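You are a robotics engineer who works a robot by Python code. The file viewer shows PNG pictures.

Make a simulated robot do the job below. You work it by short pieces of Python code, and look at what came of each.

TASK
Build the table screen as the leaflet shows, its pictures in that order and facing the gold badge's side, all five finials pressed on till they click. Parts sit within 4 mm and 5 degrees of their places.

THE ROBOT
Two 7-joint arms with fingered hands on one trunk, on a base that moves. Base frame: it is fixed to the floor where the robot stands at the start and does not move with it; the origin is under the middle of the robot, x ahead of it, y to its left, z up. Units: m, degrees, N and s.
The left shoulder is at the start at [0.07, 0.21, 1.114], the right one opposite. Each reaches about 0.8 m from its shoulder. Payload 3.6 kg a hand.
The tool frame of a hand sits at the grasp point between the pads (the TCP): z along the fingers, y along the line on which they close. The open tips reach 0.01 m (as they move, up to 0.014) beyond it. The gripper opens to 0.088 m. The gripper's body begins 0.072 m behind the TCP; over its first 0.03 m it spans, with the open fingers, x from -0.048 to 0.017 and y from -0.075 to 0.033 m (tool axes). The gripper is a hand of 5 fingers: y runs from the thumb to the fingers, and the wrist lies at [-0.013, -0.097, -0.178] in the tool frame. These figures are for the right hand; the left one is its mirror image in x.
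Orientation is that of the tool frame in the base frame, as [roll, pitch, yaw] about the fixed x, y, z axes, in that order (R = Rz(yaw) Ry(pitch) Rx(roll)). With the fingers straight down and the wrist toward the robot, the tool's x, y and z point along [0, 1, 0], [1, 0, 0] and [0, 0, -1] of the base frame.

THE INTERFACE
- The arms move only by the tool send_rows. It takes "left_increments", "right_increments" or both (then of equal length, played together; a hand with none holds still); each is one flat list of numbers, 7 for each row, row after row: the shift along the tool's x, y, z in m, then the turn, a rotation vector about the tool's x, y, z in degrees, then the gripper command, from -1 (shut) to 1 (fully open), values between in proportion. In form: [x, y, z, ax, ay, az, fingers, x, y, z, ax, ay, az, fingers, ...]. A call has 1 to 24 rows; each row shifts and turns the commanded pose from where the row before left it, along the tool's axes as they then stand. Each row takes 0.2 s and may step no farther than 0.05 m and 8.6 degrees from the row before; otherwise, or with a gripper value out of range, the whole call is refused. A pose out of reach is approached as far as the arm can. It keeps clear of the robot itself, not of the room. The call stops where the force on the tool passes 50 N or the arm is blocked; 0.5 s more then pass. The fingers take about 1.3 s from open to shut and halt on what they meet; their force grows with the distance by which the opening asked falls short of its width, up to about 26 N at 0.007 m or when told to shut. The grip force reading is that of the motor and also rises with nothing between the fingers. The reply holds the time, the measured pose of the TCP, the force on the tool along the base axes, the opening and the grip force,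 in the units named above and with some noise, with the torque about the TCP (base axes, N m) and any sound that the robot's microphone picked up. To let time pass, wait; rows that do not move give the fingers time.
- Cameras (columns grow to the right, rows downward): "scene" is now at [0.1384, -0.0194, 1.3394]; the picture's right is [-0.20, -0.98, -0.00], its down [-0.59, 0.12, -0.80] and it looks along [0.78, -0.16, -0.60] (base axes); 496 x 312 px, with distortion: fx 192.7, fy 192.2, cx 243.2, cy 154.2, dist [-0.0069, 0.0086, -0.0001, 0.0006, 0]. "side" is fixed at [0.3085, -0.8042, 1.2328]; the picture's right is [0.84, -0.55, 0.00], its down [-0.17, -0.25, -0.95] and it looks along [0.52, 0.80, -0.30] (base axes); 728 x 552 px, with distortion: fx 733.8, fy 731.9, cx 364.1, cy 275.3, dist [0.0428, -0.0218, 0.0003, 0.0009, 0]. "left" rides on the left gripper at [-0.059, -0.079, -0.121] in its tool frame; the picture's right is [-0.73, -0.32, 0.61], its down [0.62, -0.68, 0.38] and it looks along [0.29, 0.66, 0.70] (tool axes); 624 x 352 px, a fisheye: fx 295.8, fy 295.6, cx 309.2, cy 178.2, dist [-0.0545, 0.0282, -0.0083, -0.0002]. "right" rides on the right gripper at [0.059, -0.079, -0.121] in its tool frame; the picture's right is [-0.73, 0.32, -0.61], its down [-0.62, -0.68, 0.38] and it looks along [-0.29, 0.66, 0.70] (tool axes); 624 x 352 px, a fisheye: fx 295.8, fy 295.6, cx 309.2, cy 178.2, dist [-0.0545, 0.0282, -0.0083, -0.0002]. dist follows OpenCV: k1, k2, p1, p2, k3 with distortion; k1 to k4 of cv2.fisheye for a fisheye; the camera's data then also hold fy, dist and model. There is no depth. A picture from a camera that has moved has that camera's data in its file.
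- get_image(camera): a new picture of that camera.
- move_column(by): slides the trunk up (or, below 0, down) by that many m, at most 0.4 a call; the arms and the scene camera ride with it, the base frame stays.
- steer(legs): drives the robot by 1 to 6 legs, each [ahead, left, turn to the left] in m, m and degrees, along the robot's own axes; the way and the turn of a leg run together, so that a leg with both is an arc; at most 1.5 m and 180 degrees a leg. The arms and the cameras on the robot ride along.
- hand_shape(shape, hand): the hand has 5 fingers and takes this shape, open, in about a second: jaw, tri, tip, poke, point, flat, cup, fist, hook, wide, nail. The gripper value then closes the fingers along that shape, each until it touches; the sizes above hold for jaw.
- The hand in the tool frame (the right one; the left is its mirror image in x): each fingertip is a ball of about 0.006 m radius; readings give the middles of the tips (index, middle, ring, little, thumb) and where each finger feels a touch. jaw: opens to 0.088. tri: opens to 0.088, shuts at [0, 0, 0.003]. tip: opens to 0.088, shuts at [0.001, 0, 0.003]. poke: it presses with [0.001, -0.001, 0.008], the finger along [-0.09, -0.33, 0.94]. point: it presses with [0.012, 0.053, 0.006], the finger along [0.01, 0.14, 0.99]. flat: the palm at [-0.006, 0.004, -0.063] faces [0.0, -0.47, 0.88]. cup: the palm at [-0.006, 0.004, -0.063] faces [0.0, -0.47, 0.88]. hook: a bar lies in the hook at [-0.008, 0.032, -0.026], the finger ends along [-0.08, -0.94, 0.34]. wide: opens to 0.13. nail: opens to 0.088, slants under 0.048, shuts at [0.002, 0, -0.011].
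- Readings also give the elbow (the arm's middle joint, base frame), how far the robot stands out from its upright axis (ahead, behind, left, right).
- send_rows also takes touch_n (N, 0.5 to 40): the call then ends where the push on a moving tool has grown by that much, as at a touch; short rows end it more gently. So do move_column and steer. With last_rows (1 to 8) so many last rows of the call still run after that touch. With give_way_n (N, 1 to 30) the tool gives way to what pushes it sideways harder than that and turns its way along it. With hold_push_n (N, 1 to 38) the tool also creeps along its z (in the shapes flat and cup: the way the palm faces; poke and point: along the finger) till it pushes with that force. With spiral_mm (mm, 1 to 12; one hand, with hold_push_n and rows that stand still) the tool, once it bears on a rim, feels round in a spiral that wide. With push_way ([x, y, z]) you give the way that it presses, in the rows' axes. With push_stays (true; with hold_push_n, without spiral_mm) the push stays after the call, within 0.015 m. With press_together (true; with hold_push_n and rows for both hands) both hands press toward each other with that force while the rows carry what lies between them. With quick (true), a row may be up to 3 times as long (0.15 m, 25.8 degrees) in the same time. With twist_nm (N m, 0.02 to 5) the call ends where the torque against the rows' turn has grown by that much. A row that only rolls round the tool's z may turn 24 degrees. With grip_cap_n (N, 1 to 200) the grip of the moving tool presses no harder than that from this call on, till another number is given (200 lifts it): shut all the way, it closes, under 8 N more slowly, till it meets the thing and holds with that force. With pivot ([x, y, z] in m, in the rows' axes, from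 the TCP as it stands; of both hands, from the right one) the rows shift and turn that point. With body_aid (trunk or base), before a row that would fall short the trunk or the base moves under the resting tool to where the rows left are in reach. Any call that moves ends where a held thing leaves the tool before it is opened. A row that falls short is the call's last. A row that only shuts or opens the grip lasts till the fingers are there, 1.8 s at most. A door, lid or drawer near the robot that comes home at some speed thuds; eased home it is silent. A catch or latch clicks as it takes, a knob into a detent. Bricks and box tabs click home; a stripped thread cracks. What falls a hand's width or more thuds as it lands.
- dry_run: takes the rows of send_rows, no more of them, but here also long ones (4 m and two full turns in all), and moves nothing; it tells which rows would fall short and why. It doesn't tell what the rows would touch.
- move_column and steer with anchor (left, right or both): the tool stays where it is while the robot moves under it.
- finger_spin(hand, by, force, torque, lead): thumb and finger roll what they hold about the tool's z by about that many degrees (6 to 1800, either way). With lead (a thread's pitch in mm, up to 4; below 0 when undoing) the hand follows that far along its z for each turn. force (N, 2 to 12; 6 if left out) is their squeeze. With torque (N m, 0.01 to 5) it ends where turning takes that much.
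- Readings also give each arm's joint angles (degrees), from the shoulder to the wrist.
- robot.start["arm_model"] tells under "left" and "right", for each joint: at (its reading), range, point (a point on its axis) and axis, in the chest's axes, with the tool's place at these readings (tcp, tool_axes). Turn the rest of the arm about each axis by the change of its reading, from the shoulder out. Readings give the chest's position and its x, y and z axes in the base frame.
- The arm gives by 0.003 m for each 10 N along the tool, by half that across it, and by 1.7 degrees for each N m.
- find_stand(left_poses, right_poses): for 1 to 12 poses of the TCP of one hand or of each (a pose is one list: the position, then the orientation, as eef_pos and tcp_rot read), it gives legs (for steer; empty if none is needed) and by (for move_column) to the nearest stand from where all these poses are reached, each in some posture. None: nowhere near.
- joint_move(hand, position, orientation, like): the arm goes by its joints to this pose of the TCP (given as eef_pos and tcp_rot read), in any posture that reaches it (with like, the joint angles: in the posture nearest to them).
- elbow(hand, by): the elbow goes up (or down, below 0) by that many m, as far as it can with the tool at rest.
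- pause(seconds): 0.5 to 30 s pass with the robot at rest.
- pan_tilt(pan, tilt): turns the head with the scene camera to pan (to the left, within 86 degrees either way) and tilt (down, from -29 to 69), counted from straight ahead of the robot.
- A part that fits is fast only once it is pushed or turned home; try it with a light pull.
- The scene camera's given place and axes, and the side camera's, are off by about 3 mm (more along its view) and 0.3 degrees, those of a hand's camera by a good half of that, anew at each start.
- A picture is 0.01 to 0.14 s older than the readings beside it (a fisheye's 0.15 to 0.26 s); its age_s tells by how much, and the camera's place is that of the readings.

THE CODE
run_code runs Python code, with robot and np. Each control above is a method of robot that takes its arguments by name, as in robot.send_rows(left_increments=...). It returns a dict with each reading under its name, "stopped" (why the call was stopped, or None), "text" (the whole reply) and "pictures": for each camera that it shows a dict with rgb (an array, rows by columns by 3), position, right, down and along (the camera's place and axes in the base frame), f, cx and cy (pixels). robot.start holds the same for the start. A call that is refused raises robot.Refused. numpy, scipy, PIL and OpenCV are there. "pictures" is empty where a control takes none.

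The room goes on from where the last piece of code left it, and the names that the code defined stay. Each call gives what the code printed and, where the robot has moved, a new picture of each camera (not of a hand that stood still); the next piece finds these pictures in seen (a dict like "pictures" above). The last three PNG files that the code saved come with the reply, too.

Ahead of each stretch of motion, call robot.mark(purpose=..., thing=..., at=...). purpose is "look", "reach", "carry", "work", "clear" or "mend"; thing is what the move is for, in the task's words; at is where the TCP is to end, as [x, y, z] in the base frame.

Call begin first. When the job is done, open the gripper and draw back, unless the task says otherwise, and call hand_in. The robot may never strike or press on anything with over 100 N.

Request:
begin()

```text
The code runs in /workdir/runs/start0.
clock: 0.0
left_eef_pos: [0.5683, 0.0203, 1.0939]
left_tcp_rot: [-179.9, 0.0, 90.0]
left_wrist_force: [0.5, 0.3, 0.6]
left_torque: [0.0, 0.0, 0.02]
left_gripper_width: 0.0877
left_finger_force: 0.1
left_shape: jaw
left_fingertips: [[-0.0053, 0.0488, 0.0028], [0.0088, 0.0502, 0.0036], [0.0233, 0.0499, 0.0001], [0.0361, 0.0482, -0.0152], [0.0001, -0.0498, 0.0014]]
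left_joint angles: [115.5, 21.2, -95.1, 90.2, -101.0, 80.9, -109.7]
left_elbow: [0.3384, 0.2932, 1.2383]
right_eef_pos: [0.4422, -0.3587, 1.0924]
right_tcp_rot: [-179.8, -0.1, 90.0]
right_wrist_force: [-0.3, 1.0, 0.3]
right_torque: [-0.01, -0.04, -0.04]
right_gripper_width: 0.0878
right_finger_force: 0.1
right_shape: jaw
right_fingertips: [[0.005, 0.0486, 0.0024], [-0.0086, 0.0498, 0.0031], [-0.0238, 0.05, 0.0001], [-0.036, 0.0481, -0.0162], [-0.0004, -0.0509, 0.0005]]
right_joint angles: [8.2, 109.6, 11.2, 119.2, 96.5, -65.3, 34.6]
right_elbow: [0.0861, -0.4956, 1.2248]
trunk travel left (down, up): [-0.65, 0.29]
robot x, y, heading: [0.0019, -0.002, 0.3]
stands out: [0.632, 0.267, 0.357, 0.574]
chest position: [0.0018, -0.0009, 1.1139]
chest axes: [[1.0, 0.0, -0.0024], [0.0, 1.0, 0.0012], [0.0024, -0.0012, 1.0]]
head pan, tilt: [-11.7, 36.9]
at 0 s; pictures: scene, right, left, side
```

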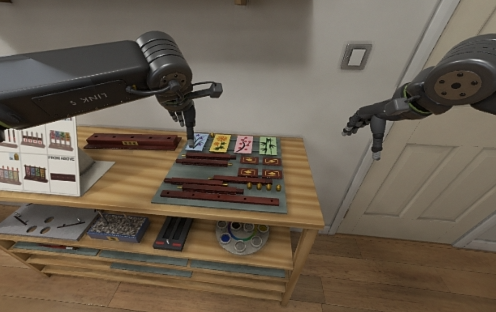

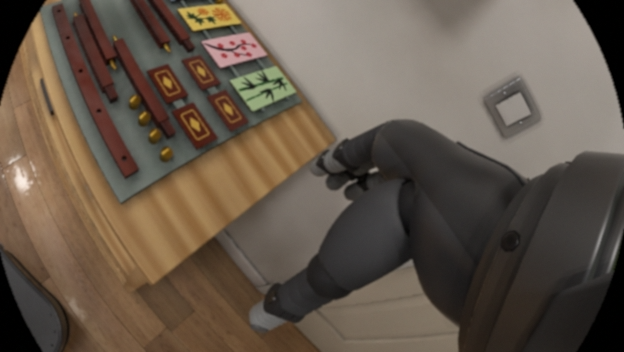

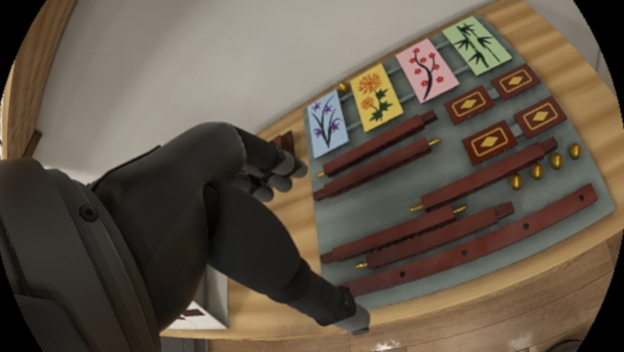

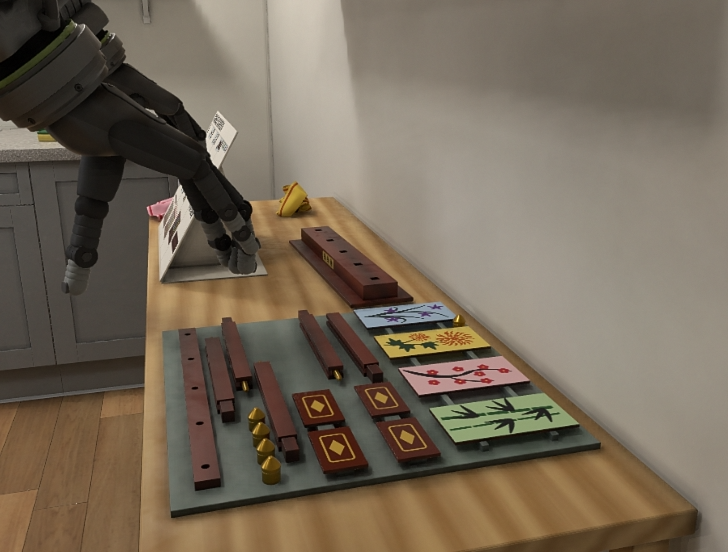

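```python
import numpy as np, cv2, json
from PIL import Image
print(robot.start.keys())
for k,v in robot.start['pictures'].items():
    print(k, {a:(b if a!='rgb' else b.shape) for a,b in v.items()})
print(robot.start['arm_model'])
print(robot.start['text'])
def save(img,name,s=1,crop=None):
    a=img
    if crop: a=a[crop[1]:crop[3],crop[0]:crop[2]]
    a=cv2.resize(a,None,fx=s,fy=s,interpolation=cv2.INTER_CUBIC)
    Image.fromarray(a).save(name)
P=robot.start['pictures']
save(P['scene']['rgb'],'a.png',4,(0,80,330,260))
save(P['side']['rgb'],'b.png',3,(140,200,620,530))
save(P['left']['rgb'],'c.png',3,(280,0,624,340))
```

```text
dict_keys(['stopped', 'text', 'clock', 'left_eef_pos', 'left_tcp_rot', 'left_wrist_force', 'left_torque', 'left_gripper_width', 'left_finger_force', 'left_shape', 'left_fingertips', 'left_joint angles', 'left_elbow', 'right_eef_pos', 'right_tcp_rot', 'right_wrist_force', 'right_torque', 'right_gripper_width', 'right_finger_force', 'right_shape', 'right_fingertips', 'right_joint angles', 'right_elbow', 'trunk travel left (down, up)', 'robot x, y, heading', 'stands out', 'chest position', 'chest axes', 'head pan, tilt', 'pictures', 'arm_model'])
scene {'position': array([ 0.1384, -0.0194,  1.3394]), 'right': array([-2.036e-01, -9.791e-01, -7.000e-04]), 'down': array([-0.5902,  0.1233, -0.7978]), 'along': array([ 0.7812, -0.162 , -0.6029]), 'f': 192.7, 'cx': 243.2, 'cy': 154.2, 'fy': 192.2, 'dist': array([-0.0069,  0.0086, -0.0001,  0.0006,  0.    ]), 'model': 'radial', 'age_s': 0.022, 'rgb': (312, 496, 3)}
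right {'position': array([ 0.3622, -0.2988,  1.2147]), 'right': array([ 0.3255, -0.7267,  0.6049]), 'down': array([-0.6811, -0.6239, -0.3831]), 'along': array([ 0.6558, -0.2874, -0.6981]), 'f': 295.8, 'cx': 309.2, 'cy': 178.2, 'fy': 295.6, 'dist': array([-0.0545,  0.0282, -0.0083, -0.0002]), 'model': 'fisheye', 'age_s': 0.236, 'rgb': (352, 624, 3)}
left {'position': array([ 0.488 , -0.0381,  1.2139]), 'right': array([-0.3233, -0.7247, -0.6086]), 'down': array([-0.6811,  0.6245, -0.382 ]), 'along': array([ 0.6569,  0.2911, -0.6955]), 'f': 295.8, 'cx': 309.2, 'cy': 178.2, 'fy': 295.6, 'dist': array([-0.0545,  0.0282, -0.0083, -0.0002]), 'model': 'fisheye', 'age_s': 0.234, 'rgb': (352, 624, 3)}
side {'position': array([ 0.3085, -0.8042,  1.2328]), 'right': array([ 0.8355, -0.5494,  0.    ]), 'down': array([-0.1658, -0.2522, -0.9534]), 'along': array([ 0.5238,  0.7966, -0.3018]), 'f': 733.8, 'cx': 364.1, 'cy': 275.3, 'fy': 731.9, 'dist': array([ 0.0428, -0.0218,  0.0003,  0.0009,  0.    ]), 'model': 'radial', 'age_s': 0.103, 'rgb': (552, 728, 3)}
{'left': {'at': [115.48, 21.24, -95.07, 90.16, -100.97, 80.9, -109.67], 'range': [[-66.0, 170.0], [-23.0, 147.0], [-147.0, 147.0], [2.0, 144.0], [-164.0, 164.0], [-81.0, 81.0], [-172.0, 172.0]], 'point': [[0.0673, 0.1437, 0.0001], [0.0673, 0.2116, 0.0001], [0.1446, 0.245, 0.0371], [0.3357, 0.2959, 0.1258], [0.3938, 0.2198, 0.1447], [0.4654, 0.0357, 0.1598], [0.4986, 0.0357, 0.116]], 'axis': [[0.0, -1.0, 0.0012], [-0.4324, 0.0011, 0.9017], [-0.8404, -0.3628, -0.4026], [0.4018, 0.0813, -0.9121], [-0.3613, 0.9293, -0.0763], [0.7496, 0.3381, 0.5691], [-0.6048, 0.0005, 0.7964]], 'slides': [False, False, False, False, False, False, False], 'tcp': [0.5629, 0.023, -0.0177], 'tool_axes': [[-0.0009, 1.0, -0.0013], [1.0, 0.0009, 0.0038], [0.0038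, -0.0013, -1.0]]}, 'right': {'at': [8.17, 109.58, 11.22, 119.24, 96.51, -65.35, 34.64], 'range': [[-66.0, 170.0], [-23.0, 147.0], [-147.0, 147.0], [2.0, 144.0], [-164.0, 164.0], [-81.0, 81.0], [-172.0, 172.0]], 'point': [[0.0673, -0.141, 0.0005], [0.0673, -0.2089, 0.0006], [0.0628, -0.2956, 0.0312], [0.0799, -0.4959, 0.112], [0.1711, -0.4707, 0.1362], [0.3389, -0.3683, 0.1598], [0.3722, -0.3683, 0.116]], 'axis': [[0.0, -1.0, 0.0012], [-0.9895, -0.0002, -0.1445], [-0.0484, -0.9418, 0.3328], [-0.326, 0.3298, 0.886], [0.8474, 0.5173, 0.1193], [0.4532, -0.822, 0.3448], [0.6047, -0.0006, -0.7964]], 'slides': [False, False, False, False, False, False, False], 'tcp': [0.4364, -0.3558, -0.0176], 'tool_axes': [[-0.0006, 1.0, -0.0012], [1.0, 0.0006, 0.0036], [0.0036, -0.0012, -1.0]]}}
clock: 0.0
left_eef_pos: [0.5683, 0.0203, 1.0939]
left_tcp_rot: [-179.9, 0.0, 90.0]
left_wrist_force: [0.5, 0.3, 0.6]
left_torque: [0.0, 0.0, 0.02]
left_gripper_width: 0.0877
left_finger_force: 0.1
left_shape: jaw
left_fingertips: [[-0.0053, 0.0488, 0.0028], [0.0088, 0.0502, 0.0036], [0.0233, 0.0499, 0.0001], [0.0361, 0.0482, -0.0152], [0.0001, -0.0498, 0.0014]]
left_joint angles: [115.5, 21.2, -95.1, 90.2, -101.0, 80.9, -109.7]
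left_elbow: [0.3384, 0.2932, 1.2383]
right_eef_pos: [0.4422, -0.3587, 1.0924]
right_tcp_rot: [-179.8, -0.1, 90.0]
right_wrist_force: [-0.3, 1.0, 0.3]
right_torque: [-0.01, -0.04, -0.04]
right_gripper_width: 0.0878
right_finger_force: 0.1
right_shape: jaw
right_fingertips: [[0.005, 0.0486, 0.0024], [-0.0086, 0.0498, 0.0031], [-0.0238, 0.05, 0.0001], [-0.036, 0.0481, -0.0162], [-0.0004, -0.0509, 0.0005]]
right_joint angles: [8.2, 109.6, 11.2, 119.2, 96.5, -65.3, 34.6]
right_elbow: [0.0861, -0.4956, 1.2248]
trunk travel left (down, up): [-0.65, 0.29]
robot x, y, heading: [0.0019, -0.002, 0.3]
stands out: [0.632, 0.267, 0.357, 0.574]
chest position: [0.0018, -0.0009, 1.1139]
chest axes: [[1.0, 0.0, -0.0024], [0.0, 1.0, 0.0012], [0.0024, -0.0012, 1.0]]
head pan, tilt: [-11.7, 36.9]
at 0 s; pictures: a.png, b.png, c.png
```

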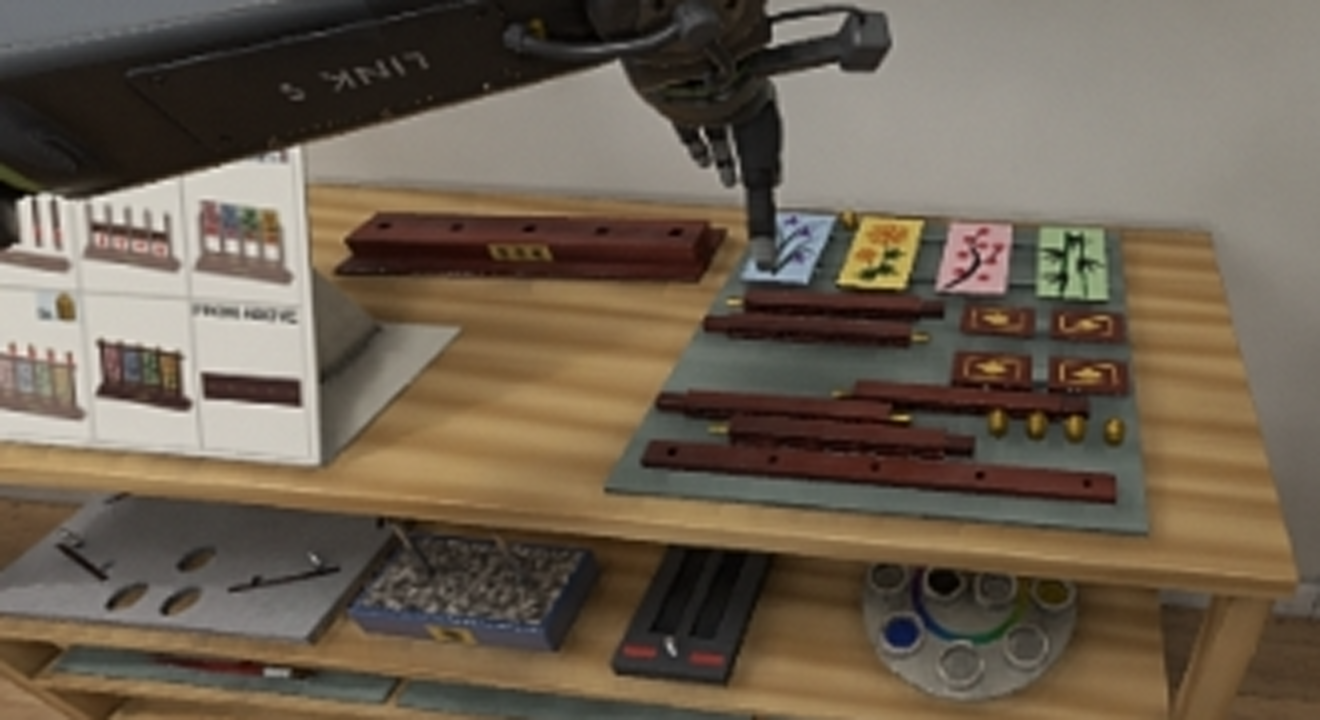

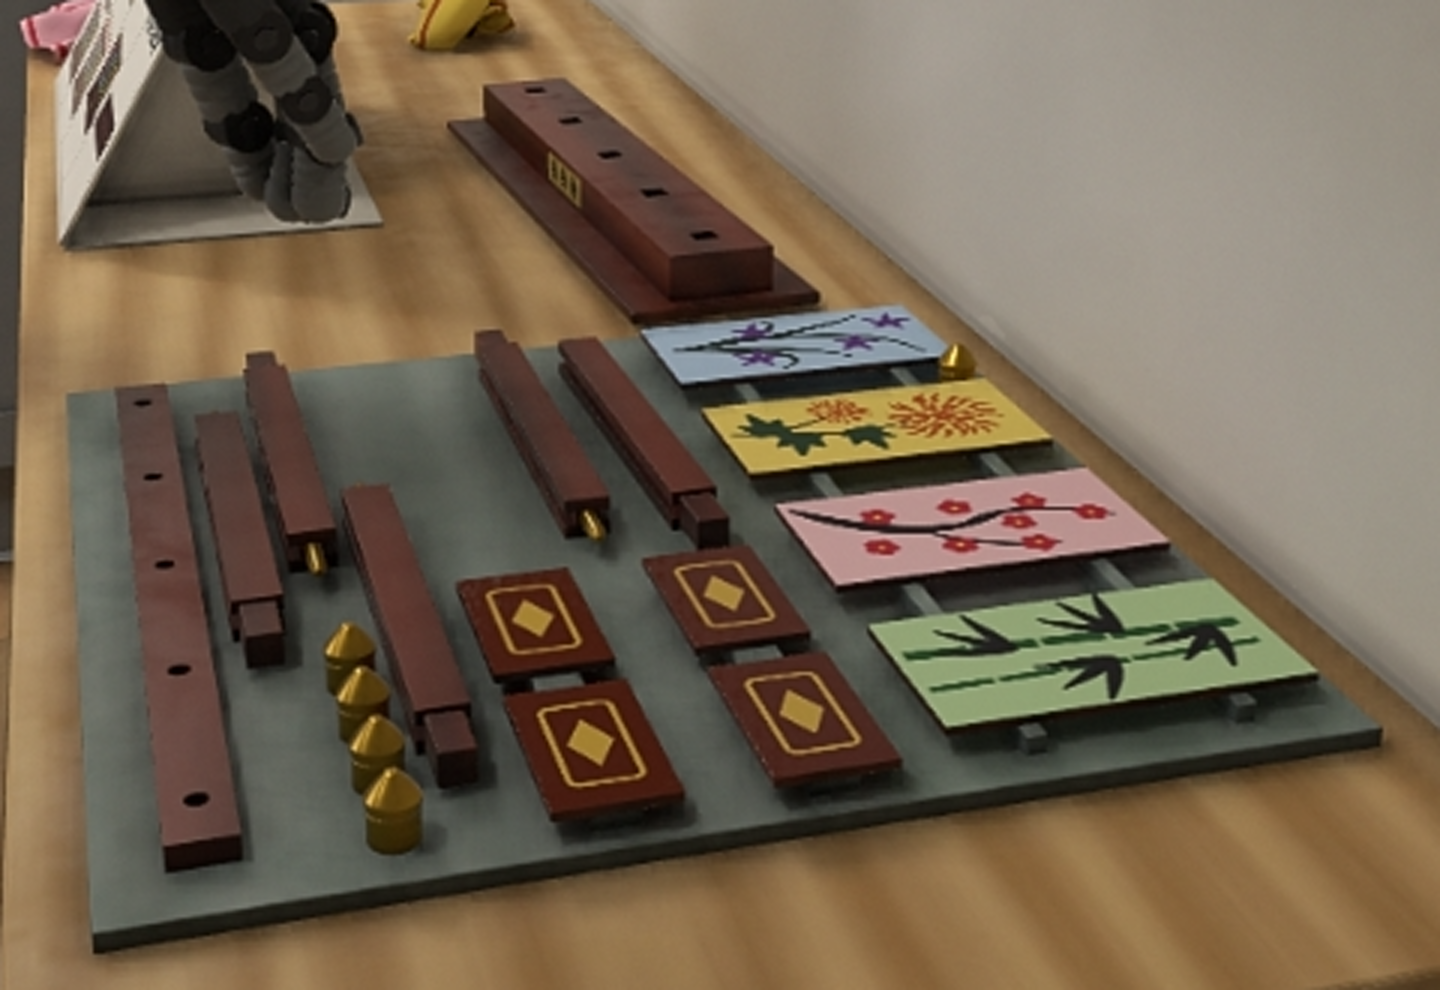

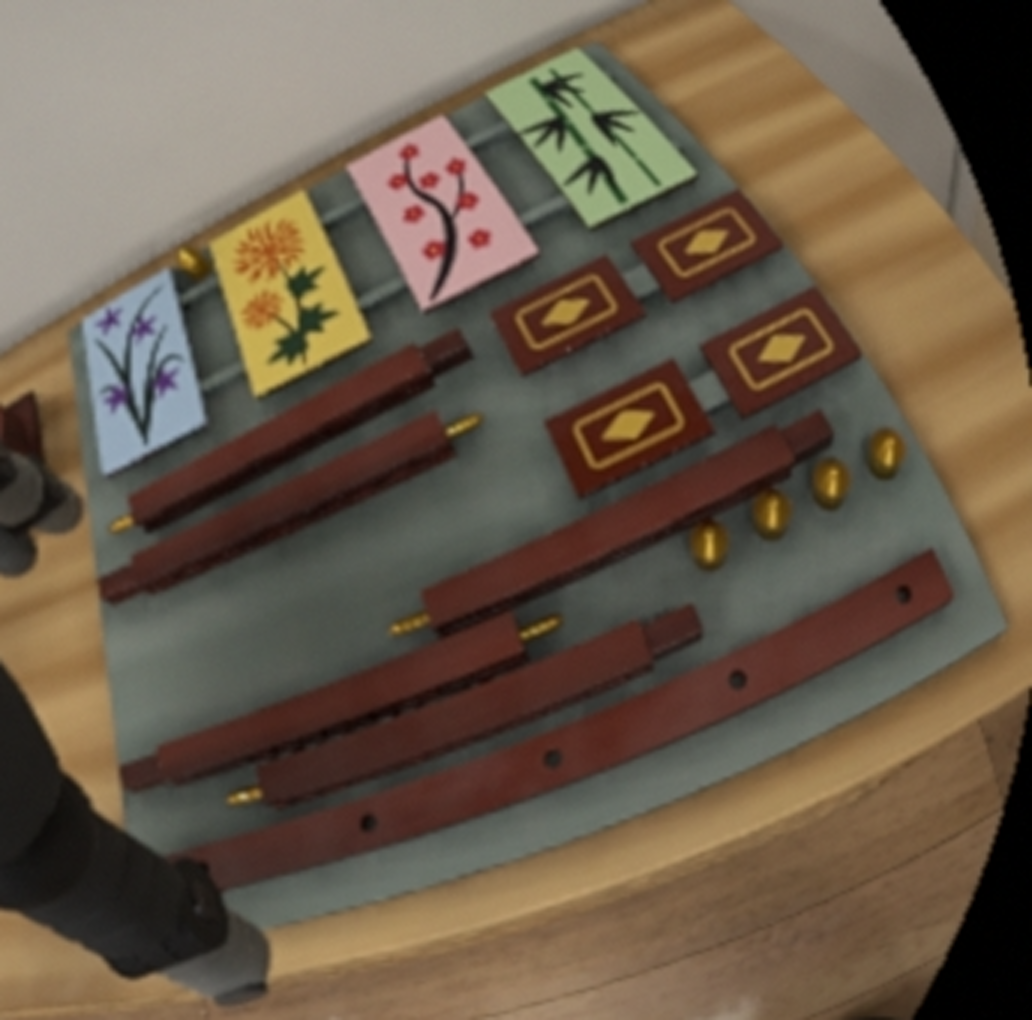

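```python
from scipy.spatial.transform import Rotation as Rot
from scipy.optimize import least_squares
np.set_printoptions(precision=4,suppress=True,linewidth=160)
def Kof(c): return np.array([[c['f'],0,c['cx']],[0,c['fy'],c['cy']],[0,0,1.]])
def Rc(c):
    R=np.stack([c['right'],c['down'],c['along']],1)
    u,s,vt=np.linalg.svd(R); return u@vt
def ray(c,uv):
    p=np.array(uv,float).reshape(-1,1,2)
    if c['model']=='fisheye':
        x=(p[:,0,0]-c['cx'])/c['f']; y=(p[:,0,1]-c['cy'])/c['fy']
        td=np.hypot(x,y); th=td.copy(); k=c['dist']
        for i in range(30):
            th=td/(1+k[0]*th**2+k[1]*th**4+k[2]*th**6+k[3]*th**8)
        s=np.sin(th)/np.maximum(td,1e-9)
        d=np.stack([x*s,y*s,np.cos(th)],1)
    else:
        n=cv2.undistortPoints(p,Kof(c),np.array(c['dist'])).reshape(-1,2)
        d=np.c_[n,np.ones(len(n))]
    d=d@Rc(c).T
    d/=np.linalg.norm(d,axis=1)[:,None]
    return d[0] if np.ndim(uv)==1 else d
def proj(c,X):
    X=np.array(X,float); one=X.ndim==1
    q=(X.reshape(-1,3)-c['position'])@Rc(c)
    if c['model']=='fisheye':
        r=np.hypot(q[:,0],q[:,1]); th=np.arctan2(r,q[:,2]); k=c['dist']
        td=th*(1+k[0]*th**2+k[1]*th**4+k[2]*th**6+k[3]*th**8)
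        uv=np.stack([c['f']*td*q[:,0]/np.maximum(r,1e-12)+c['cx'],c['fy']*td*q[:,1]/np.maximum(r,1e-12)+c['cy']],1)
    else:
        x=q[:,0]/q[:,2]; y=q[:,1]/q[:,2]; r2=x*x+y*y; k1,k2,p1,p2,k3=c['dist']
        f=1+k1*r2+k2*r2**2+k3*r2**3
        xd=x*f+2*p1*x*y+p2*(r2+2*x*x); yd=y*f+p1*(r2+2*y*y)+2*p2*x*y
        uv=np.stack([c['f']*xd+c['cx'],c['fy']*yd+c['cy']],1)
    return uv[0] if one else uv
def onz(c,uv,z):
    d=ray(c,uv); o=np.array(c['position'])
    if d.ndim==1: return o+d*(z-o[2])/d[2]
    return o+d*((z-o[2])/d[:,2])[:,None]
def tri(obs):
    A=np.zeros((3,3));b=np.zeros(3)
    for c,uv in obs:
        d=ray(c,uv);M=np.eye(3)-np.outer(d,d);A+=M;b+=M@c['position']
    X=np.linalg.solve(A,b)
    return X,[np.round(proj(c,X)-uv,1) for c,uv in obs]
def un(u,v,s,crop): # zoomed px -> image px
    return np.array([(u+0.5)/s-0.5+crop[0],(v+0.5)/s-0.5+crop[1]])
S0,L0,R0,C0=P['side'],P['left'],P['right'],P['scene']
sb=lambda u,v:un(u,v,3,(140,200)); lc=lambda u,v:un(u,v,3,(280,0)); ca=lambda u,v:un(u,v,4,(0,80))
pts={'mat FR':[(S0,sb(93,936)),(L0,lc(1005,627)),(C0,ca(1147,530))],
'hole5':[(S0,sb(196,799)),(L0,lc(903,594)),(C0,ca(1087,483))],
'hole4':[(S0,sb(179,669)),(L0,lc(737,680)),(C0,ca(979,475))],
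'hole3':[(S0,sb(164,564)),(L0,lc(552,759)),(C0,ca(875,467))],
'hole2':[(S0,sb(152,477)),(L0,lc(368,823)),(C0,ca(773,459))],
'hole1':[(S0,sb(142,402)),(C0,ca(671,452))],
'green FR':[(S0,sb(945,729)),(L0,lc(696,175))],
'green FL':[(S0,sb(868,625)),(L0,lc(590,226))],
'green BR':[(S0,sb(1318,676)),(L0,lc(580,47))],
'blue FL':[(S0,sb(640,328)),(L0,lc(106,475))],
'base h1':[(S0,sb(535,90)),(C0,ca(384,225))],
'base h3':[(S0,sb(609,154)),(C0,ca(529,229))],
'base h5':[(S0,sb(704,235)),(C0,ca(676,232))],
'leaf FR':[(S0,sb(62,245)),(C0,ca(322,463))],
'leaf BR':[(S0,sb(382,224)),(C0,ca(460,327))],
}
for k,o in pts.items(): print(k,*tri(o))
```

```text
mat FR [ 0.4756 -0.2292  0.8273] [array([-1.4, -0.5]), array([-1. , -0.9]), array([0.4, 0.3])]
hole5 [ 0.5223 -0.1939  0.8387] [array([-1.8,  0.4]), array([-1. , -0.9]), array([ 0.3, -0. ])]
hole4 [ 0.5487 -0.1097  0.8386] [array([-2.1,  0.6]), array([-1.4, -1. ]), array([ 0.4, -0.1])]
hole3 [ 0.5749 -0.026   0.8386] [array([-1.9,  0.8]), array([-1.2, -1.1]), array([ 0.3, -0.1])]
hole2 [0.6012 0.0577 0.8385] [array([-1.8,  0.8]), array([-1.2, -1.2]), array([ 0.3, -0.1])]
hole1 [0.6304 0.1449 0.8372] [array([-0.7,  1. ]), array([-0.1, -0.5])]
green FR [ 0.7528 -0.2955  0.8386] [array([-1.3,  1.3]), array([-0.6, -1. ])]
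green FL [ 0.7755 -0.2238  0.8398] [array([-1.3,  1.4]), array([-0.7, -1.1])]
green BR [ 0.8879 -0.3408  0.8394] [array([-0.8,  1.1]), array([-0.4, -0.6])]
blue FL [0.8737 0.0902 0.8412] [array([-1.4,  1.4]), array([-0.9, -1.4])]
base h1 [1.0581 0.5149 0.854 ] [array([-0.3,  0.6]), array([-0.1, -0.3])]
base h3 [1.0124 0.3417 0.8544] [array([-0.3,  0.8]), array([-0.1, -0.3])]
base h5 [0.9683 0.1689 0.8547] [array([-0.3,  0.7]), array([-0. , -0.3])]
leaf FR [0.6916 0.4445 0.8236] [array([-0.4,  0.5]), array([-0. , -0.3])]
leaf BR [0.8761 0.3903 0.8193] [array([-0.2,  0.4]), array([-0. , -0.2])]
at 0 s; pictures: none, as the robot has not moved
```

```python
import time
ang=np.radians(-17.4)
U=np.array([np.cos(ang),np.sin(ang),0]);V=np.array([-np.sin(ang),np.cos(ang),0]);Z=np.array([0,0,1.])
RT=np.stack([U,V,Z],1)
T=lambda X:np.array(X)@RT
B=lambda x:np.array(x)@RT.T
def onplane(c,uv,n,d0):
    d=ray(c,uv);o=np.array(c['position']);return o+d*(d0-o@n)/(d@n)
for k,o in pts.items(): print(k,T(tri(o)[0]))
print('leaf top near',T(onplane(S0,(237,132),V,0.63)), T(onplane(C0,(75,115),V,0.63)))
for uv in [(139,540),(148,240)]: print('table front',T(onz(S0,uv,0.822)))
for uv in [(697,510),(333,197)]: print('table back',T(onz(S0,uv,0.822)))
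for z in (0.1,0.2,0.3): print(z,onz(R0,[(2,250),(40,290),(66,330)],z))
def avg(cam,n=6):
    ims=[robot.get_image(camera=cam) for i in range(n)]
    c=dict(ims[-1]['pictures'][cam])
    c['rgb']=np.clip(np.mean([i['pictures'][cam]['rgb'].astype(float) for i in ims],0)+.5,0,255).astype(np.uint8)
    for k in ('position','right','down','along'): c[k]=np.mean([i['pictures'][cam][k] for i in ims],0)
    return c
t=time.time();S1=avg('side');print(time.time()-t)
def gam(a,g=0.6): return (255*(a/255.)**g).astype(np.uint8)
save(gam(S1['rgb']),'a.png',7,(170,310,320,500))
save(gam(S1['rgb']),'b.png',7,(280,295,460,490))
save(gam(S1['rgb']),'c.png',6,(140,100,420,320))
print(robot.get_image(camera='side')['text'])
```

```text
mat FR [ 0.5224 -0.0765  0.8273]
hole5 [ 0.5564 -0.0288  0.8387]
hole4 [0.5564 0.0594 0.8386]
hole3 [0.5564 0.1471 0.8386]
hole2 [0.5565 0.2348 0.8385]
hole1 [0.5582 0.3267 0.8372]
green FR [ 0.8068 -0.0568  0.8386]
green FL [0.8069 0.0183 0.8398]
green BR [ 0.9492 -0.0596  0.8394]
blue FL [0.8068 0.3473 0.8412]
base h1 [0.8557 0.8078 0.854 ]
base h3 [0.8639 0.6288 0.8544]
base h5 [0.8735 0.4507 0.8547]
leaf FR [0.527  0.631  0.8236]
leaf BR [0.7193 0.6345 0.8193]
leaf top near [0.6775 0.63   1.0851] [0.6624 0.63   1.0617]
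table front [ 0.496  -0.1033  0.822 ]
table front [0.5079 0.9481 0.822 ]
table back [ 0.9881 -0.1976  0.822 ]
table back [1.0071 1.297  0.822 ]
0.1 [[ 0.2011  0.1632  0.1   ]
 [ 0.2036 -0.0468  0.1   ]
 [ 0.1507 -0.1996  0.1   ]]
0.2 [[ 0.2155  0.1218  0.2   ]
 [ 0.2178 -0.0694  0.2   ]
 [ 0.1697 -0.2085  0.2   ]]
0.3 [[ 0.23    0.0803  0.3   ]
 [ 0.232  -0.092   0.3   ]
 [ 0.1887 -0.2174  0.3   ]]
5.906323194503784
taken
at 0 s; pictures: a.png, b.png, c.png
```

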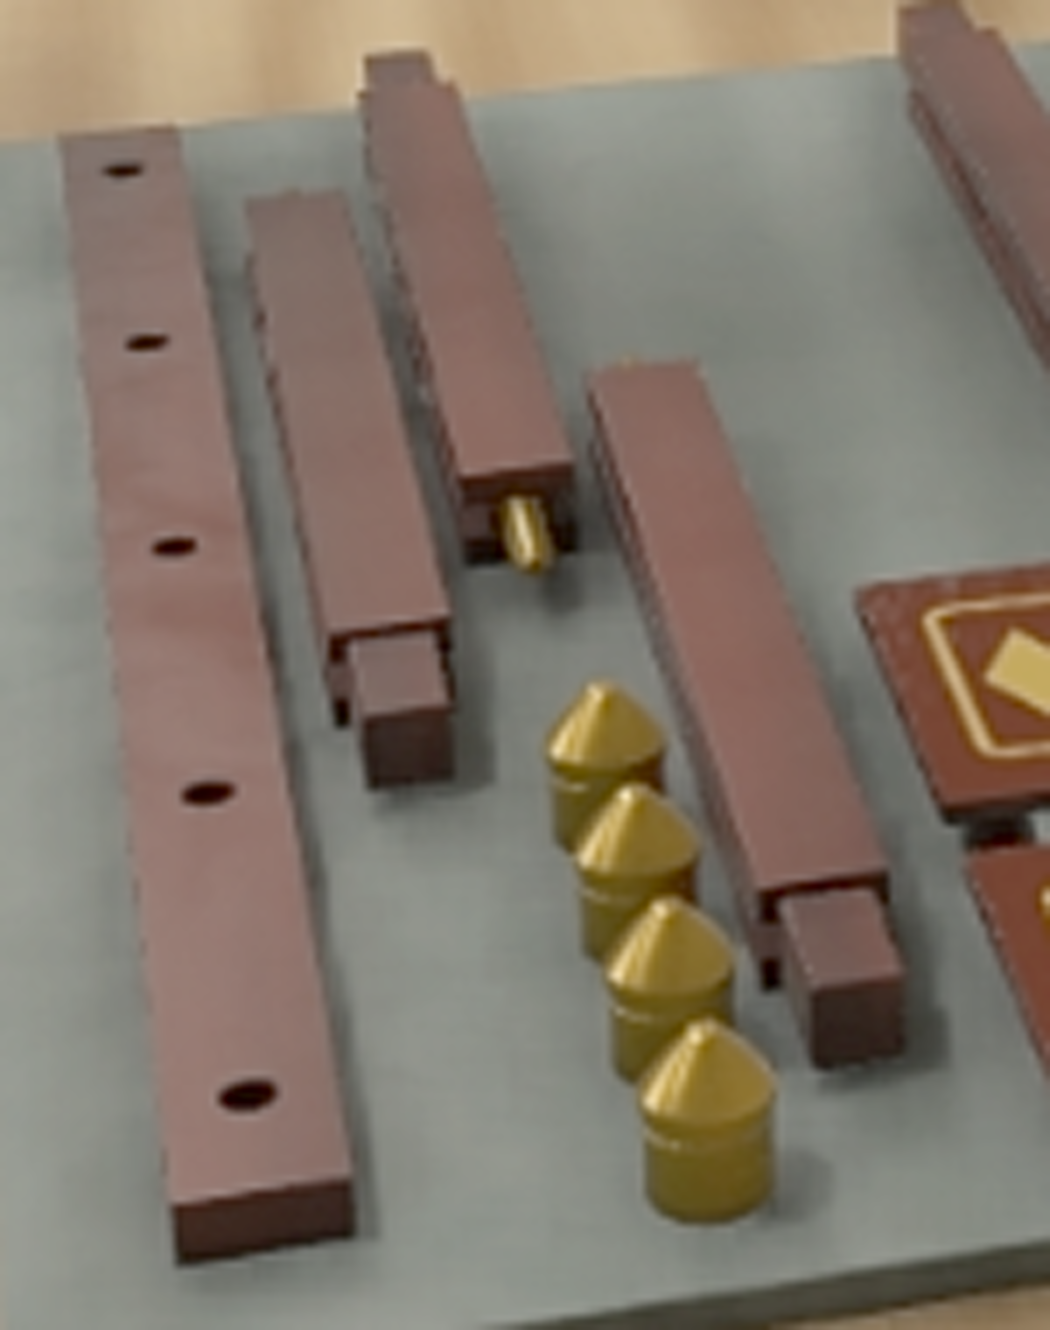

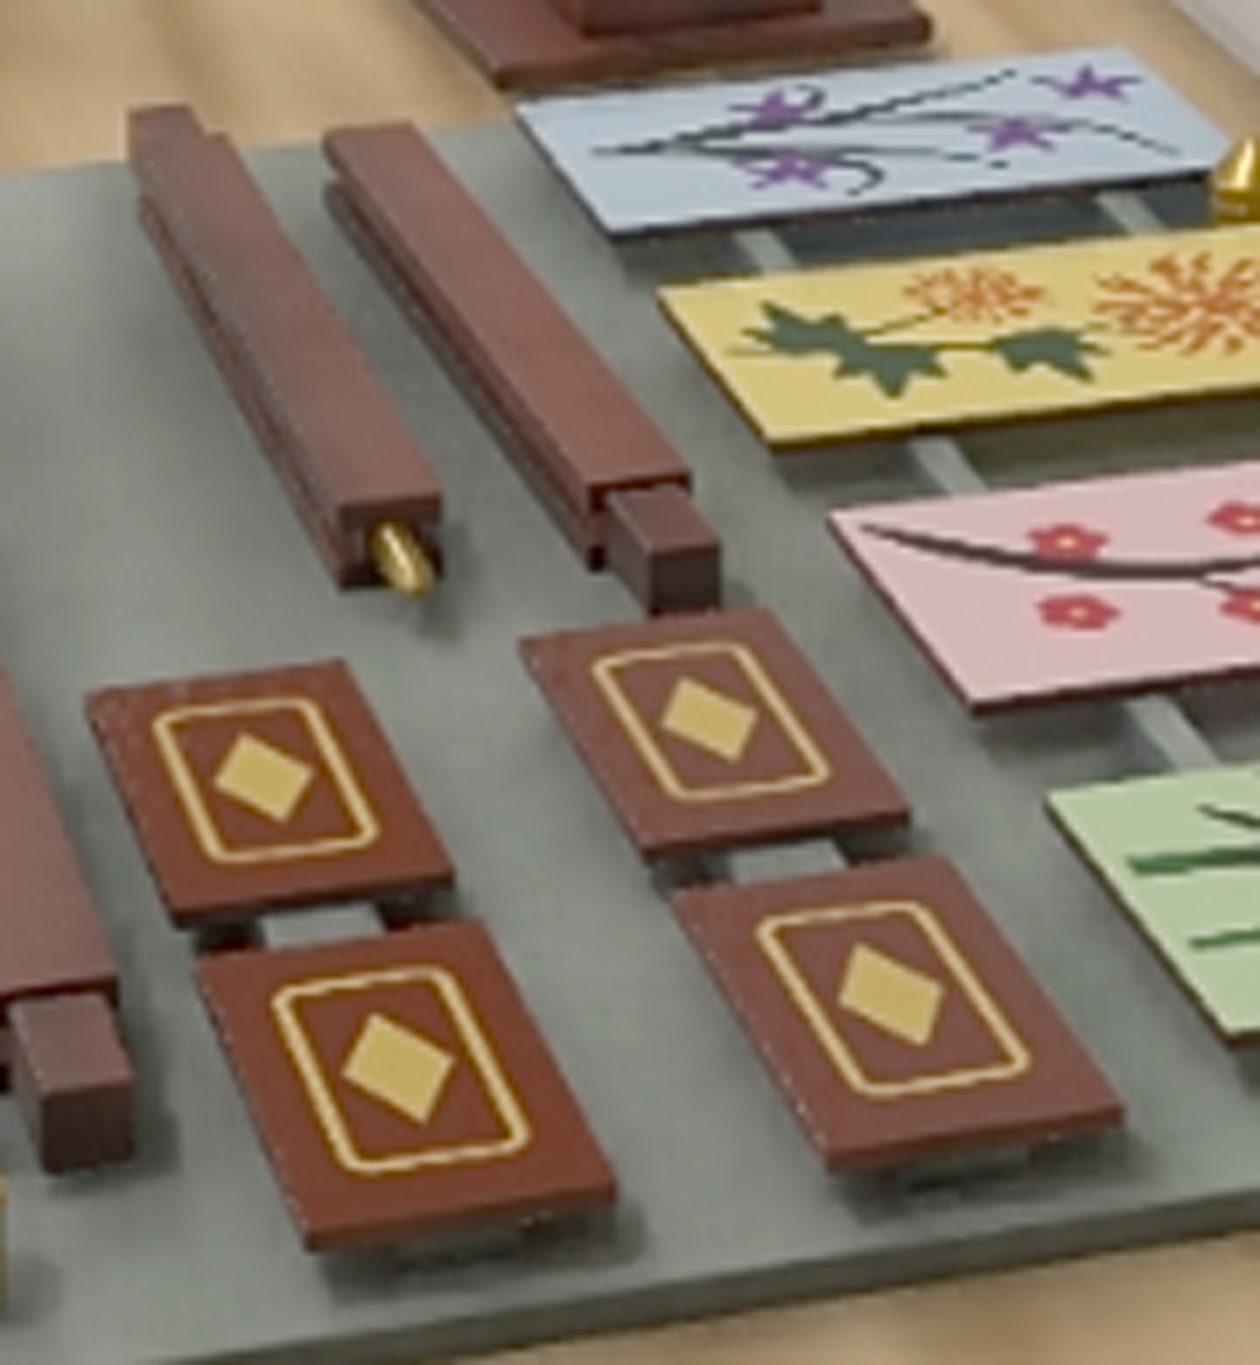

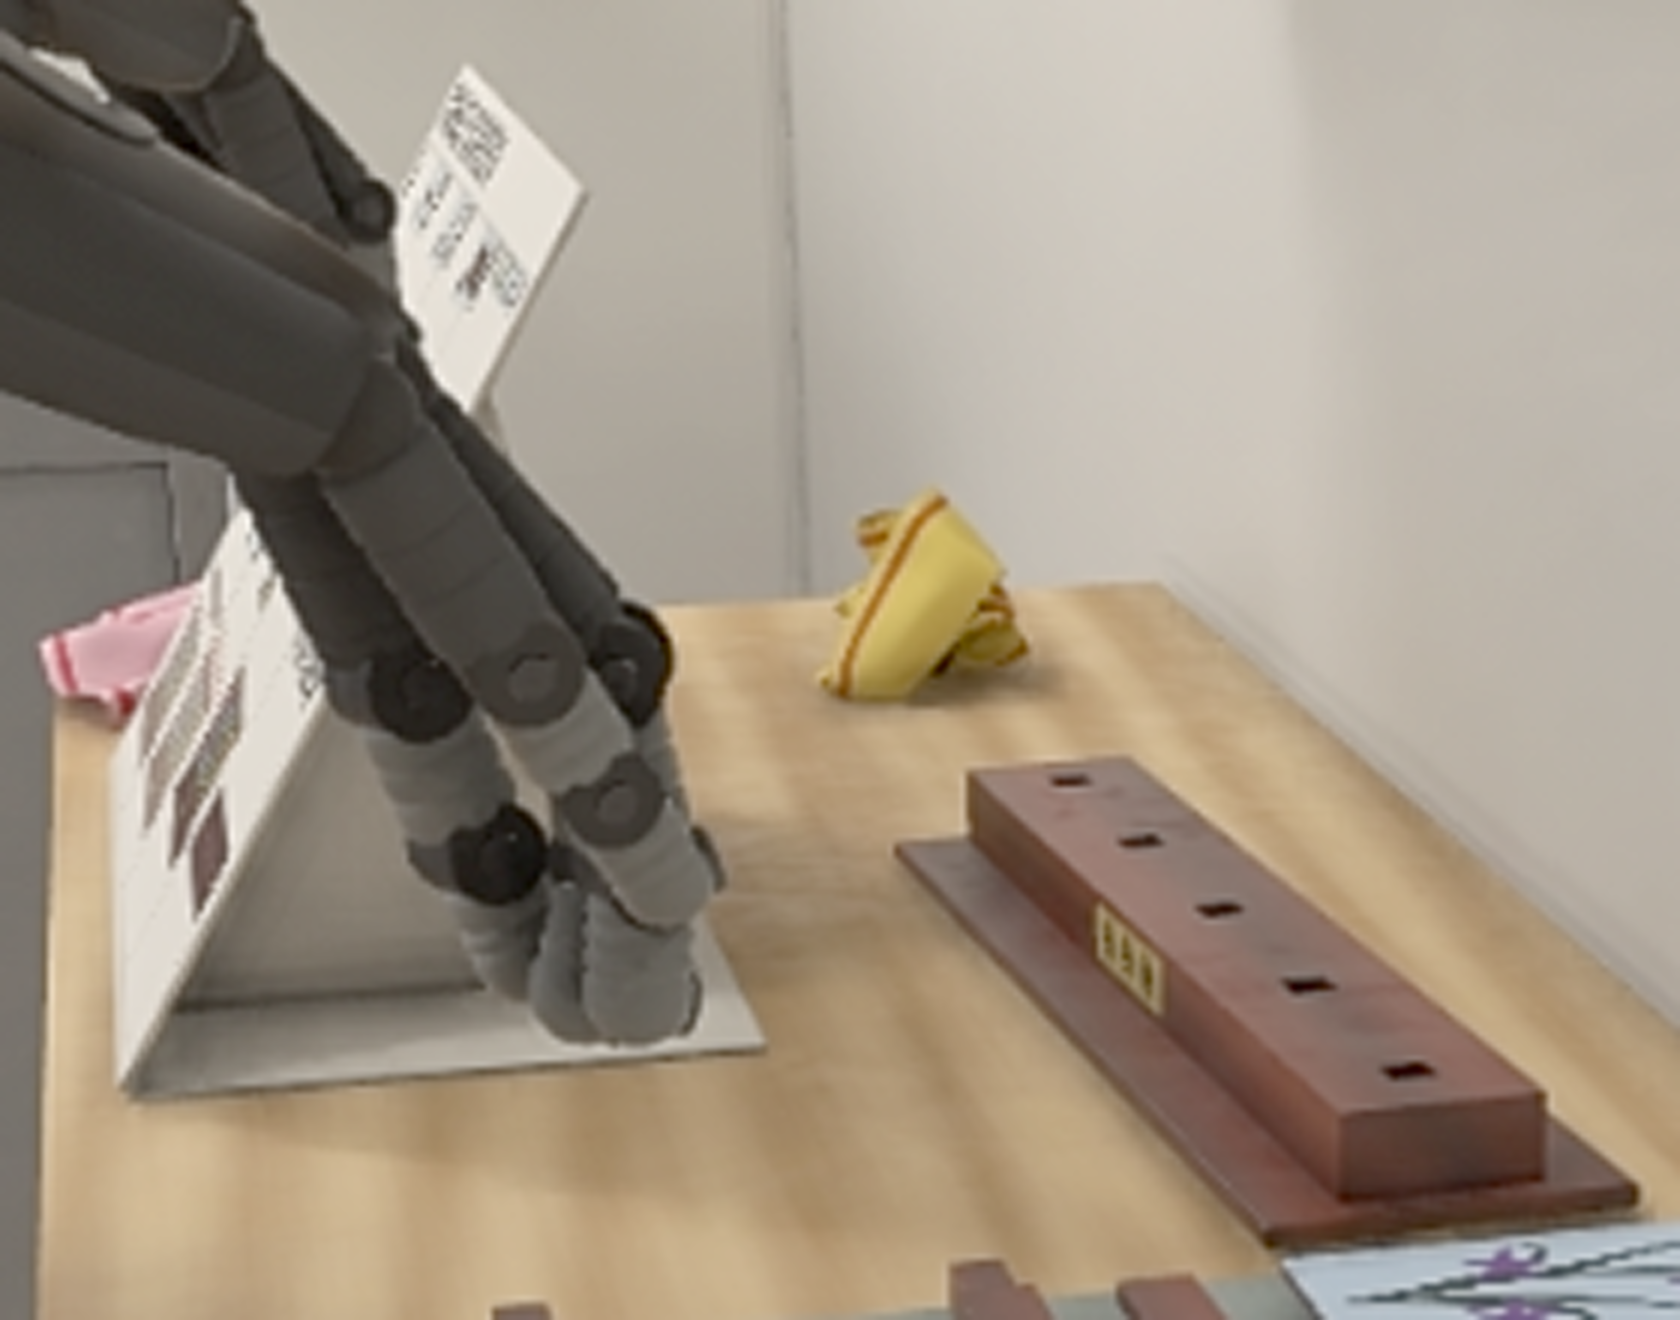

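```python
AM=robot.start['arm_model']
def rv(a,th):
    K=np.array([[0,-a[2],a[1]],[a[2],0,-a[0]],[-a[1],a[0],0]]);return np.eye(3)+np.sin(th)*K+(1-np.cos(th))*K@K
ARM={}
for h in ('left','right'):
    m=AM[h]; ax=np.array(m['axis']);ax/=np.linalg.norm(ax,axis=1)[:,None]
    R=np.array(m['tool_axes']).T;u_,s_,vt=np.linalg.svd(R)
    ARM[h]=dict(q0=np.array(m['at']),lim=np.array(m['range']),p=np.array(m['point']),ax=ax,tcp=np.array(m['tcp']),R=u_@vt)
def fk(h,q):
    m=ARM[h];R=np.eye(3);t=np.zeros(3);P_=[];A_=[]
    for i in range(7):
        P_.append(R@m['p'][i]+t);A_.append(R@m['ax'][i])
        Ri=rv(m['ax'][i],np.radians(q[i]-m['q0'][i]));ti=m['p'][i]-Ri@m['p'][i]
        t=R@ti+t;R=R@Ri
    return R@m['tcp']+t,R@m['R'],np.array(P_),np.array(A_)
def ik(h,p,R,q,it=80,marg=3):
    m=ARM[h];q=np.array(q,float)
    for k in range(it):
        x,Rx,P_,A_=fk(h,q)
        e=np.r_[p-x,0.2*Rot.from_matrix(R@Rx.T).as_rotvec()]
        if np.linalg.norm(e)<2e-4:break
        J=np.r_[np.cross(A_,x-P_).T,0.2*A_.T]
        w=np.ones(7)
        for _ in range(2):
            Jw=J*w;dq=np.degrees(w*(Jw.T@np.linalg.solve(Jw@Jw.T+1e-4*np.eye(6),e)))
            bad=((q<=m['lim'][:,0]+marg+1e-6)&(dq<0))|((q>=m['lim'][:,1]-marg-1e-6)&(dq>0))
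            if not bad.any():break
            w[bad]=0
        dq*=min(1,20/max(1e-9,abs(dq).max()))
        q=np.clip(q+dq,m['lim'][:,0]+marg,m['lim'][:,1]-marg)
    return q,np.linalg.norm(e)
for h in ARM:
    x,R,P_,A_=fk(h,ARM[h]['q0']);print(h,np.linalg.norm(P_[3]-P_[1]),np.linalg.norm(P_[5]-P_[3]))
    print([ (e,round(np.linalg.norm(fk(h,[0,0,0,e,0,0,0])[2][5]-fk(h,[0,0,0,e,0,0,0])[2][1]),3)) for e in (2,10,20,40,60,90,120,144)])
    print(fk(h,np.zeros(7))[:2])
za=lambda u,v:un(u,v,7,(170,310)); zb=lambda u,v:un(u,v,7,(280,295)); zc=lambda u,v:un(u,v,6,(140,100))
def show(name,c,uvs,z): print(name,[tuple(np.round(T(onz(c,uv,z))[:2],4)) for uv in uvs])
show('rail',S1,[za(172,1205),za(352,1180),za(62,133),za(178,127)],0.839)
show('rail holes',S1,[za(248,1094),za(208,792),za(174,546),za(146,342),za(123,170)],0.839)
show('pA',S1,[za(328,636),za(448,619),za(247,201),za(344,191)],0.846)
show('pB',S1,[za(459,478),za(571,461),za(361,91),za(456,84)],0.846)
show('pC',S1,[za(758,891),za(887,870),za(586,372),za(696,361)],0.846)
show('pD',S1,[zb(338,505),zb(440,493),zb(140,140),zb(228,133)],0.846)
show('pE',S1,[zb(588,484),zb(690,472),zb(324,131),zb(412,122)],0.846)
show('tenC',S1,[za(781,900),za(872,885),za(811,990),za(903,972)],0.8435)
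for n,q in dict(s1=[(86,694),(344,659),(172,914),(453,876)],s2=[(194,960),(483,920),(306,1238),(616,1187)],s3=[(520,640),(765,608),(644,849),(909,813)],s4=[(670,892),(943,854),(831,1157),(1124,1109)]).items(): show(n,S1,[zb(*a) for a in q],0.839)
show('sock',S1,[zc(1070,780),zc(1141,841),zc(1220,909),zc(1309,985),zc(1408,1071)],0.856)
show('beam',S1,[zc(967,771),zc(1131,756),zc(1340,1112),zc(1544,1092)],0.856)
for z in (0.82,0.83):show('foot',S1,[zc(1340,1198),zc(1544,1179),zc(895,846),zc(1266,1228),zc(1638,1188)],z)
print(S1['position']@RT)
```

```text
left 0.30813234169752446 0.2927151003962727
[(2, np.float64(0.599)), (10, np.float64(0.601)), (20, np.float64(0.599)), (40, np.float64(0.582)), (60, np.float64(0.547)), (90, np.float64(0.464)), (120, np.float64(0.35)), (144, np.float64(0.241))]
(array([ 0.0397,  0.1982, -0.7984]), array([[ 0.0002,  0.8001, -0.5998],
       [ 1.    , -0.0008, -0.0008],
       [-0.0011, -0.5998, -0.8001]]))
right 0.3081196520834074 0.2926561121862996
[(2, np.float64(0.599)), (10, np.float64(0.601)), (20, np.float64(0.599)), (40, np.float64(0.582)), (60, np.float64(0.547)), (90, np.float64(0.464)), (120, np.float64(0.35)), (144, np.float64(0.241))]
(array([ 0.0395, -0.1972, -0.7977]), array([[-0.0001,  0.8001, -0.5998],
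       [ 1.    , -0.0007, -0.0011],
       [-0.0013, -0.5998, -0.8001]]))
rail [(np.float64(0.5464), np.float64(-0.0536)), (np.float64(0.5701), np.float64(-0.0543)), (np.float64(0.5485), np.float64(0.3491)), (np.float64(0.5716), np.float64(0.3459))]
rail holes [(np.float64(0.5582), np.float64(-0.0289)), (np.float64(0.5586), np.float64(0.0595)), (np.float64(0.5588), np.float64(0.148)), (np.float64(0.559), np.float64(0.2365)), (np.float64(0.5595), np.float64(0.3249))]
pA [(np.float64(0.5802), np.float64(0.0932)), (np.float64(0.5995), np.float64(0.0938)), (np.float64(0.5814), np.float64(0.2839)), (np.float64(0.6001), np.float64(0.2838))]
pB [(np.float64(0.6072), np.float64(0.1465)), (np.float64(0.6266), np.float64(0.148)), (np.float64(0.6085), np.float64(0.3379)), (np.float64(0.6278), np.float64(0.3365))]
pC [(np.float64(0.6336), np.float64(-0.0061)), (np.float64(0.6529), np.float64(-0.0054)), (np.float64(0.6342), np.float64(0.1846)), (np.float64(0.6541), np.float64(0.1839))]
pD [(np.float64(0.7222), np.float64(0.1467)), (np.float64(0.741), np.float64(0.1467)), (np.float64(0.7241), np.float64(0.339)), (np.float64(0.743), np.float64(0.338))]
pE [(np.float64(0.7677), np.float64(0.1431)), (np.float64(0.7869), np.float64(0.1431)), (np.float64(0.763), np.float64(0.3335)), (np.float64(0.7825), np.float64(0.3337))]
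tenC [(np.float64(0.6371), np.float64(-0.0053)), (np.float64(0.6507), np.float64(-0.0048)), (np.float64(0.6369), np.float64(-0.0312)), (np.float64(0.6505), np.float64(-0.0301))]
s1 [(np.float64(0.6676), np.float64(0.0997)), (np.float64(0.7123), np.float64(0.1005)), (np.float64(0.6667), np.float64(0.0226)), (np.float64(0.7113), np.float64(0.0222))]
s2 [(np.float64(0.6671), np.float64(0.0079)), (np.float64(0.7123), np.float64(0.0076)), (np.float64(0.6666), np.float64(-0.0704)), (np.float64(0.7111), np.float64(-0.0699))]
s3 [(np.float64(0.743), np.float64(0.0993)), (np.float64(0.7873), np.float64(0.0997)), (np.float64(0.7425), np.float64(0.0224)), (np.float64(0.7867), np.float64(0.0223))]
s4 [(np.float64(0.7425), np.float64(0.0081)), (np.float64(0.7874), np.float64(0.008)), (np.float64(0.7424), np.float64(-0.0707)), (np.float64(0.7869), np.float64(-0.0701))]
sock [(np.float64(0.8557), np.float64(0.8058)), (np.float64(0.8602), np.float64(0.7166)), (np.float64(0.8647), np.float64(0.6275)), (np.float64(0.8694), np.float64(0.5386)), (np.float64(0.8736), np.float64(0.4498))]
beam [(np.float64(0.8233), np.float64(0.8288)), (np.float64(0.8846), np.float64(0.8348)), (np.float64(0.8453), np.float64(0.4198)), (np.float64(0.9043), np.float64(0.4213))]
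foot [(np.float64(0.8539), np.float64(0.4501)), (np.float64(0.9143), np.float64(0.4499)), (np.float64(0.8033), np.float64(0.8672)), (np.float64(0.8274), np.float64(0.4317)), (np.float64(0.9374), np.float64(0.4352))]
foot [(np.float64(0.8462), np.float64(0.4228)), (np.float64(0.9051), np.float64(0.4226)), (np.float64(0.7968), np.float64(0.8298)), (np.float64(0.8204), np.float64(0.4049)), (np.float64(0.9277), np.float64(0.4083))]
[ 0.5349 -0.6751  1.2328]
at 0 s; pictures: none, as the robot has not moved
```

```python
save(gam(R0['rgb']),'a.png',3,(0,120,300,352))
save(gam(C0['rgb']),'b.png',3,(0,0,360,312))
for uv in [(286,303),(150,283),(10,262)]:
    print(uv,T(onz(C0,uv,0.0)),T(onplane(C0,uv,U,0.5)))
for uv in [(292,267),(150,251),(0,236)]:
    print(uv,T(onplane(C0,uv,U,0.5)),T(onplane(C0,uv,U,0.52)))
for uv in [(240,4),(57,5)]:
    print(uv,T(onplane(C0,uv,U,1.0)))
for uv in [(146,8),(110,0)]:
    print(uv,T(onplane(S0,uv,U,1.0)))
for uv in [(42,132),(30,156),(62,0),(48,60)]:
    print(uv,T(onplane(L0,uv,U,1.0)))
```

```text
(286, 303) [ 0.5226 -0.1826  0.    ] [ 0.5    -0.1705  0.0787]
(150, 283) [0.5421 0.6371 0.    ] [0.5    0.5732 0.1394]
(10, 262) [0.5785 1.6095 0.    ] [0.5    1.3268 0.2386]
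(292, 267) [ 0.5    -0.1384  0.5068] [ 0.52   -0.1473  0.4608]
(150, 251) [0.5    0.4574 0.5182] [0.52   0.4814 0.4728]
(0, 236) [0.5    1.144  0.5283] [0.52   1.2059 0.4835]
(240, 4) [1.     0.1199 1.3538]
(57, 5) [1.     0.8239 1.3482]
(146, 8) [ 1.     65.1979  3.8502]
(110, 0) [  1.     -14.4391   0.5716]
(42, 132) [1.     0.9941 1.3525]
(30, 156) [1.     1.1886 1.3854]
(62, 0) [1.     0.5168 1.4196]
(48, 60) [1.     0.6906 1.3967]
at 0 s; pictures: a.png, b.png
```

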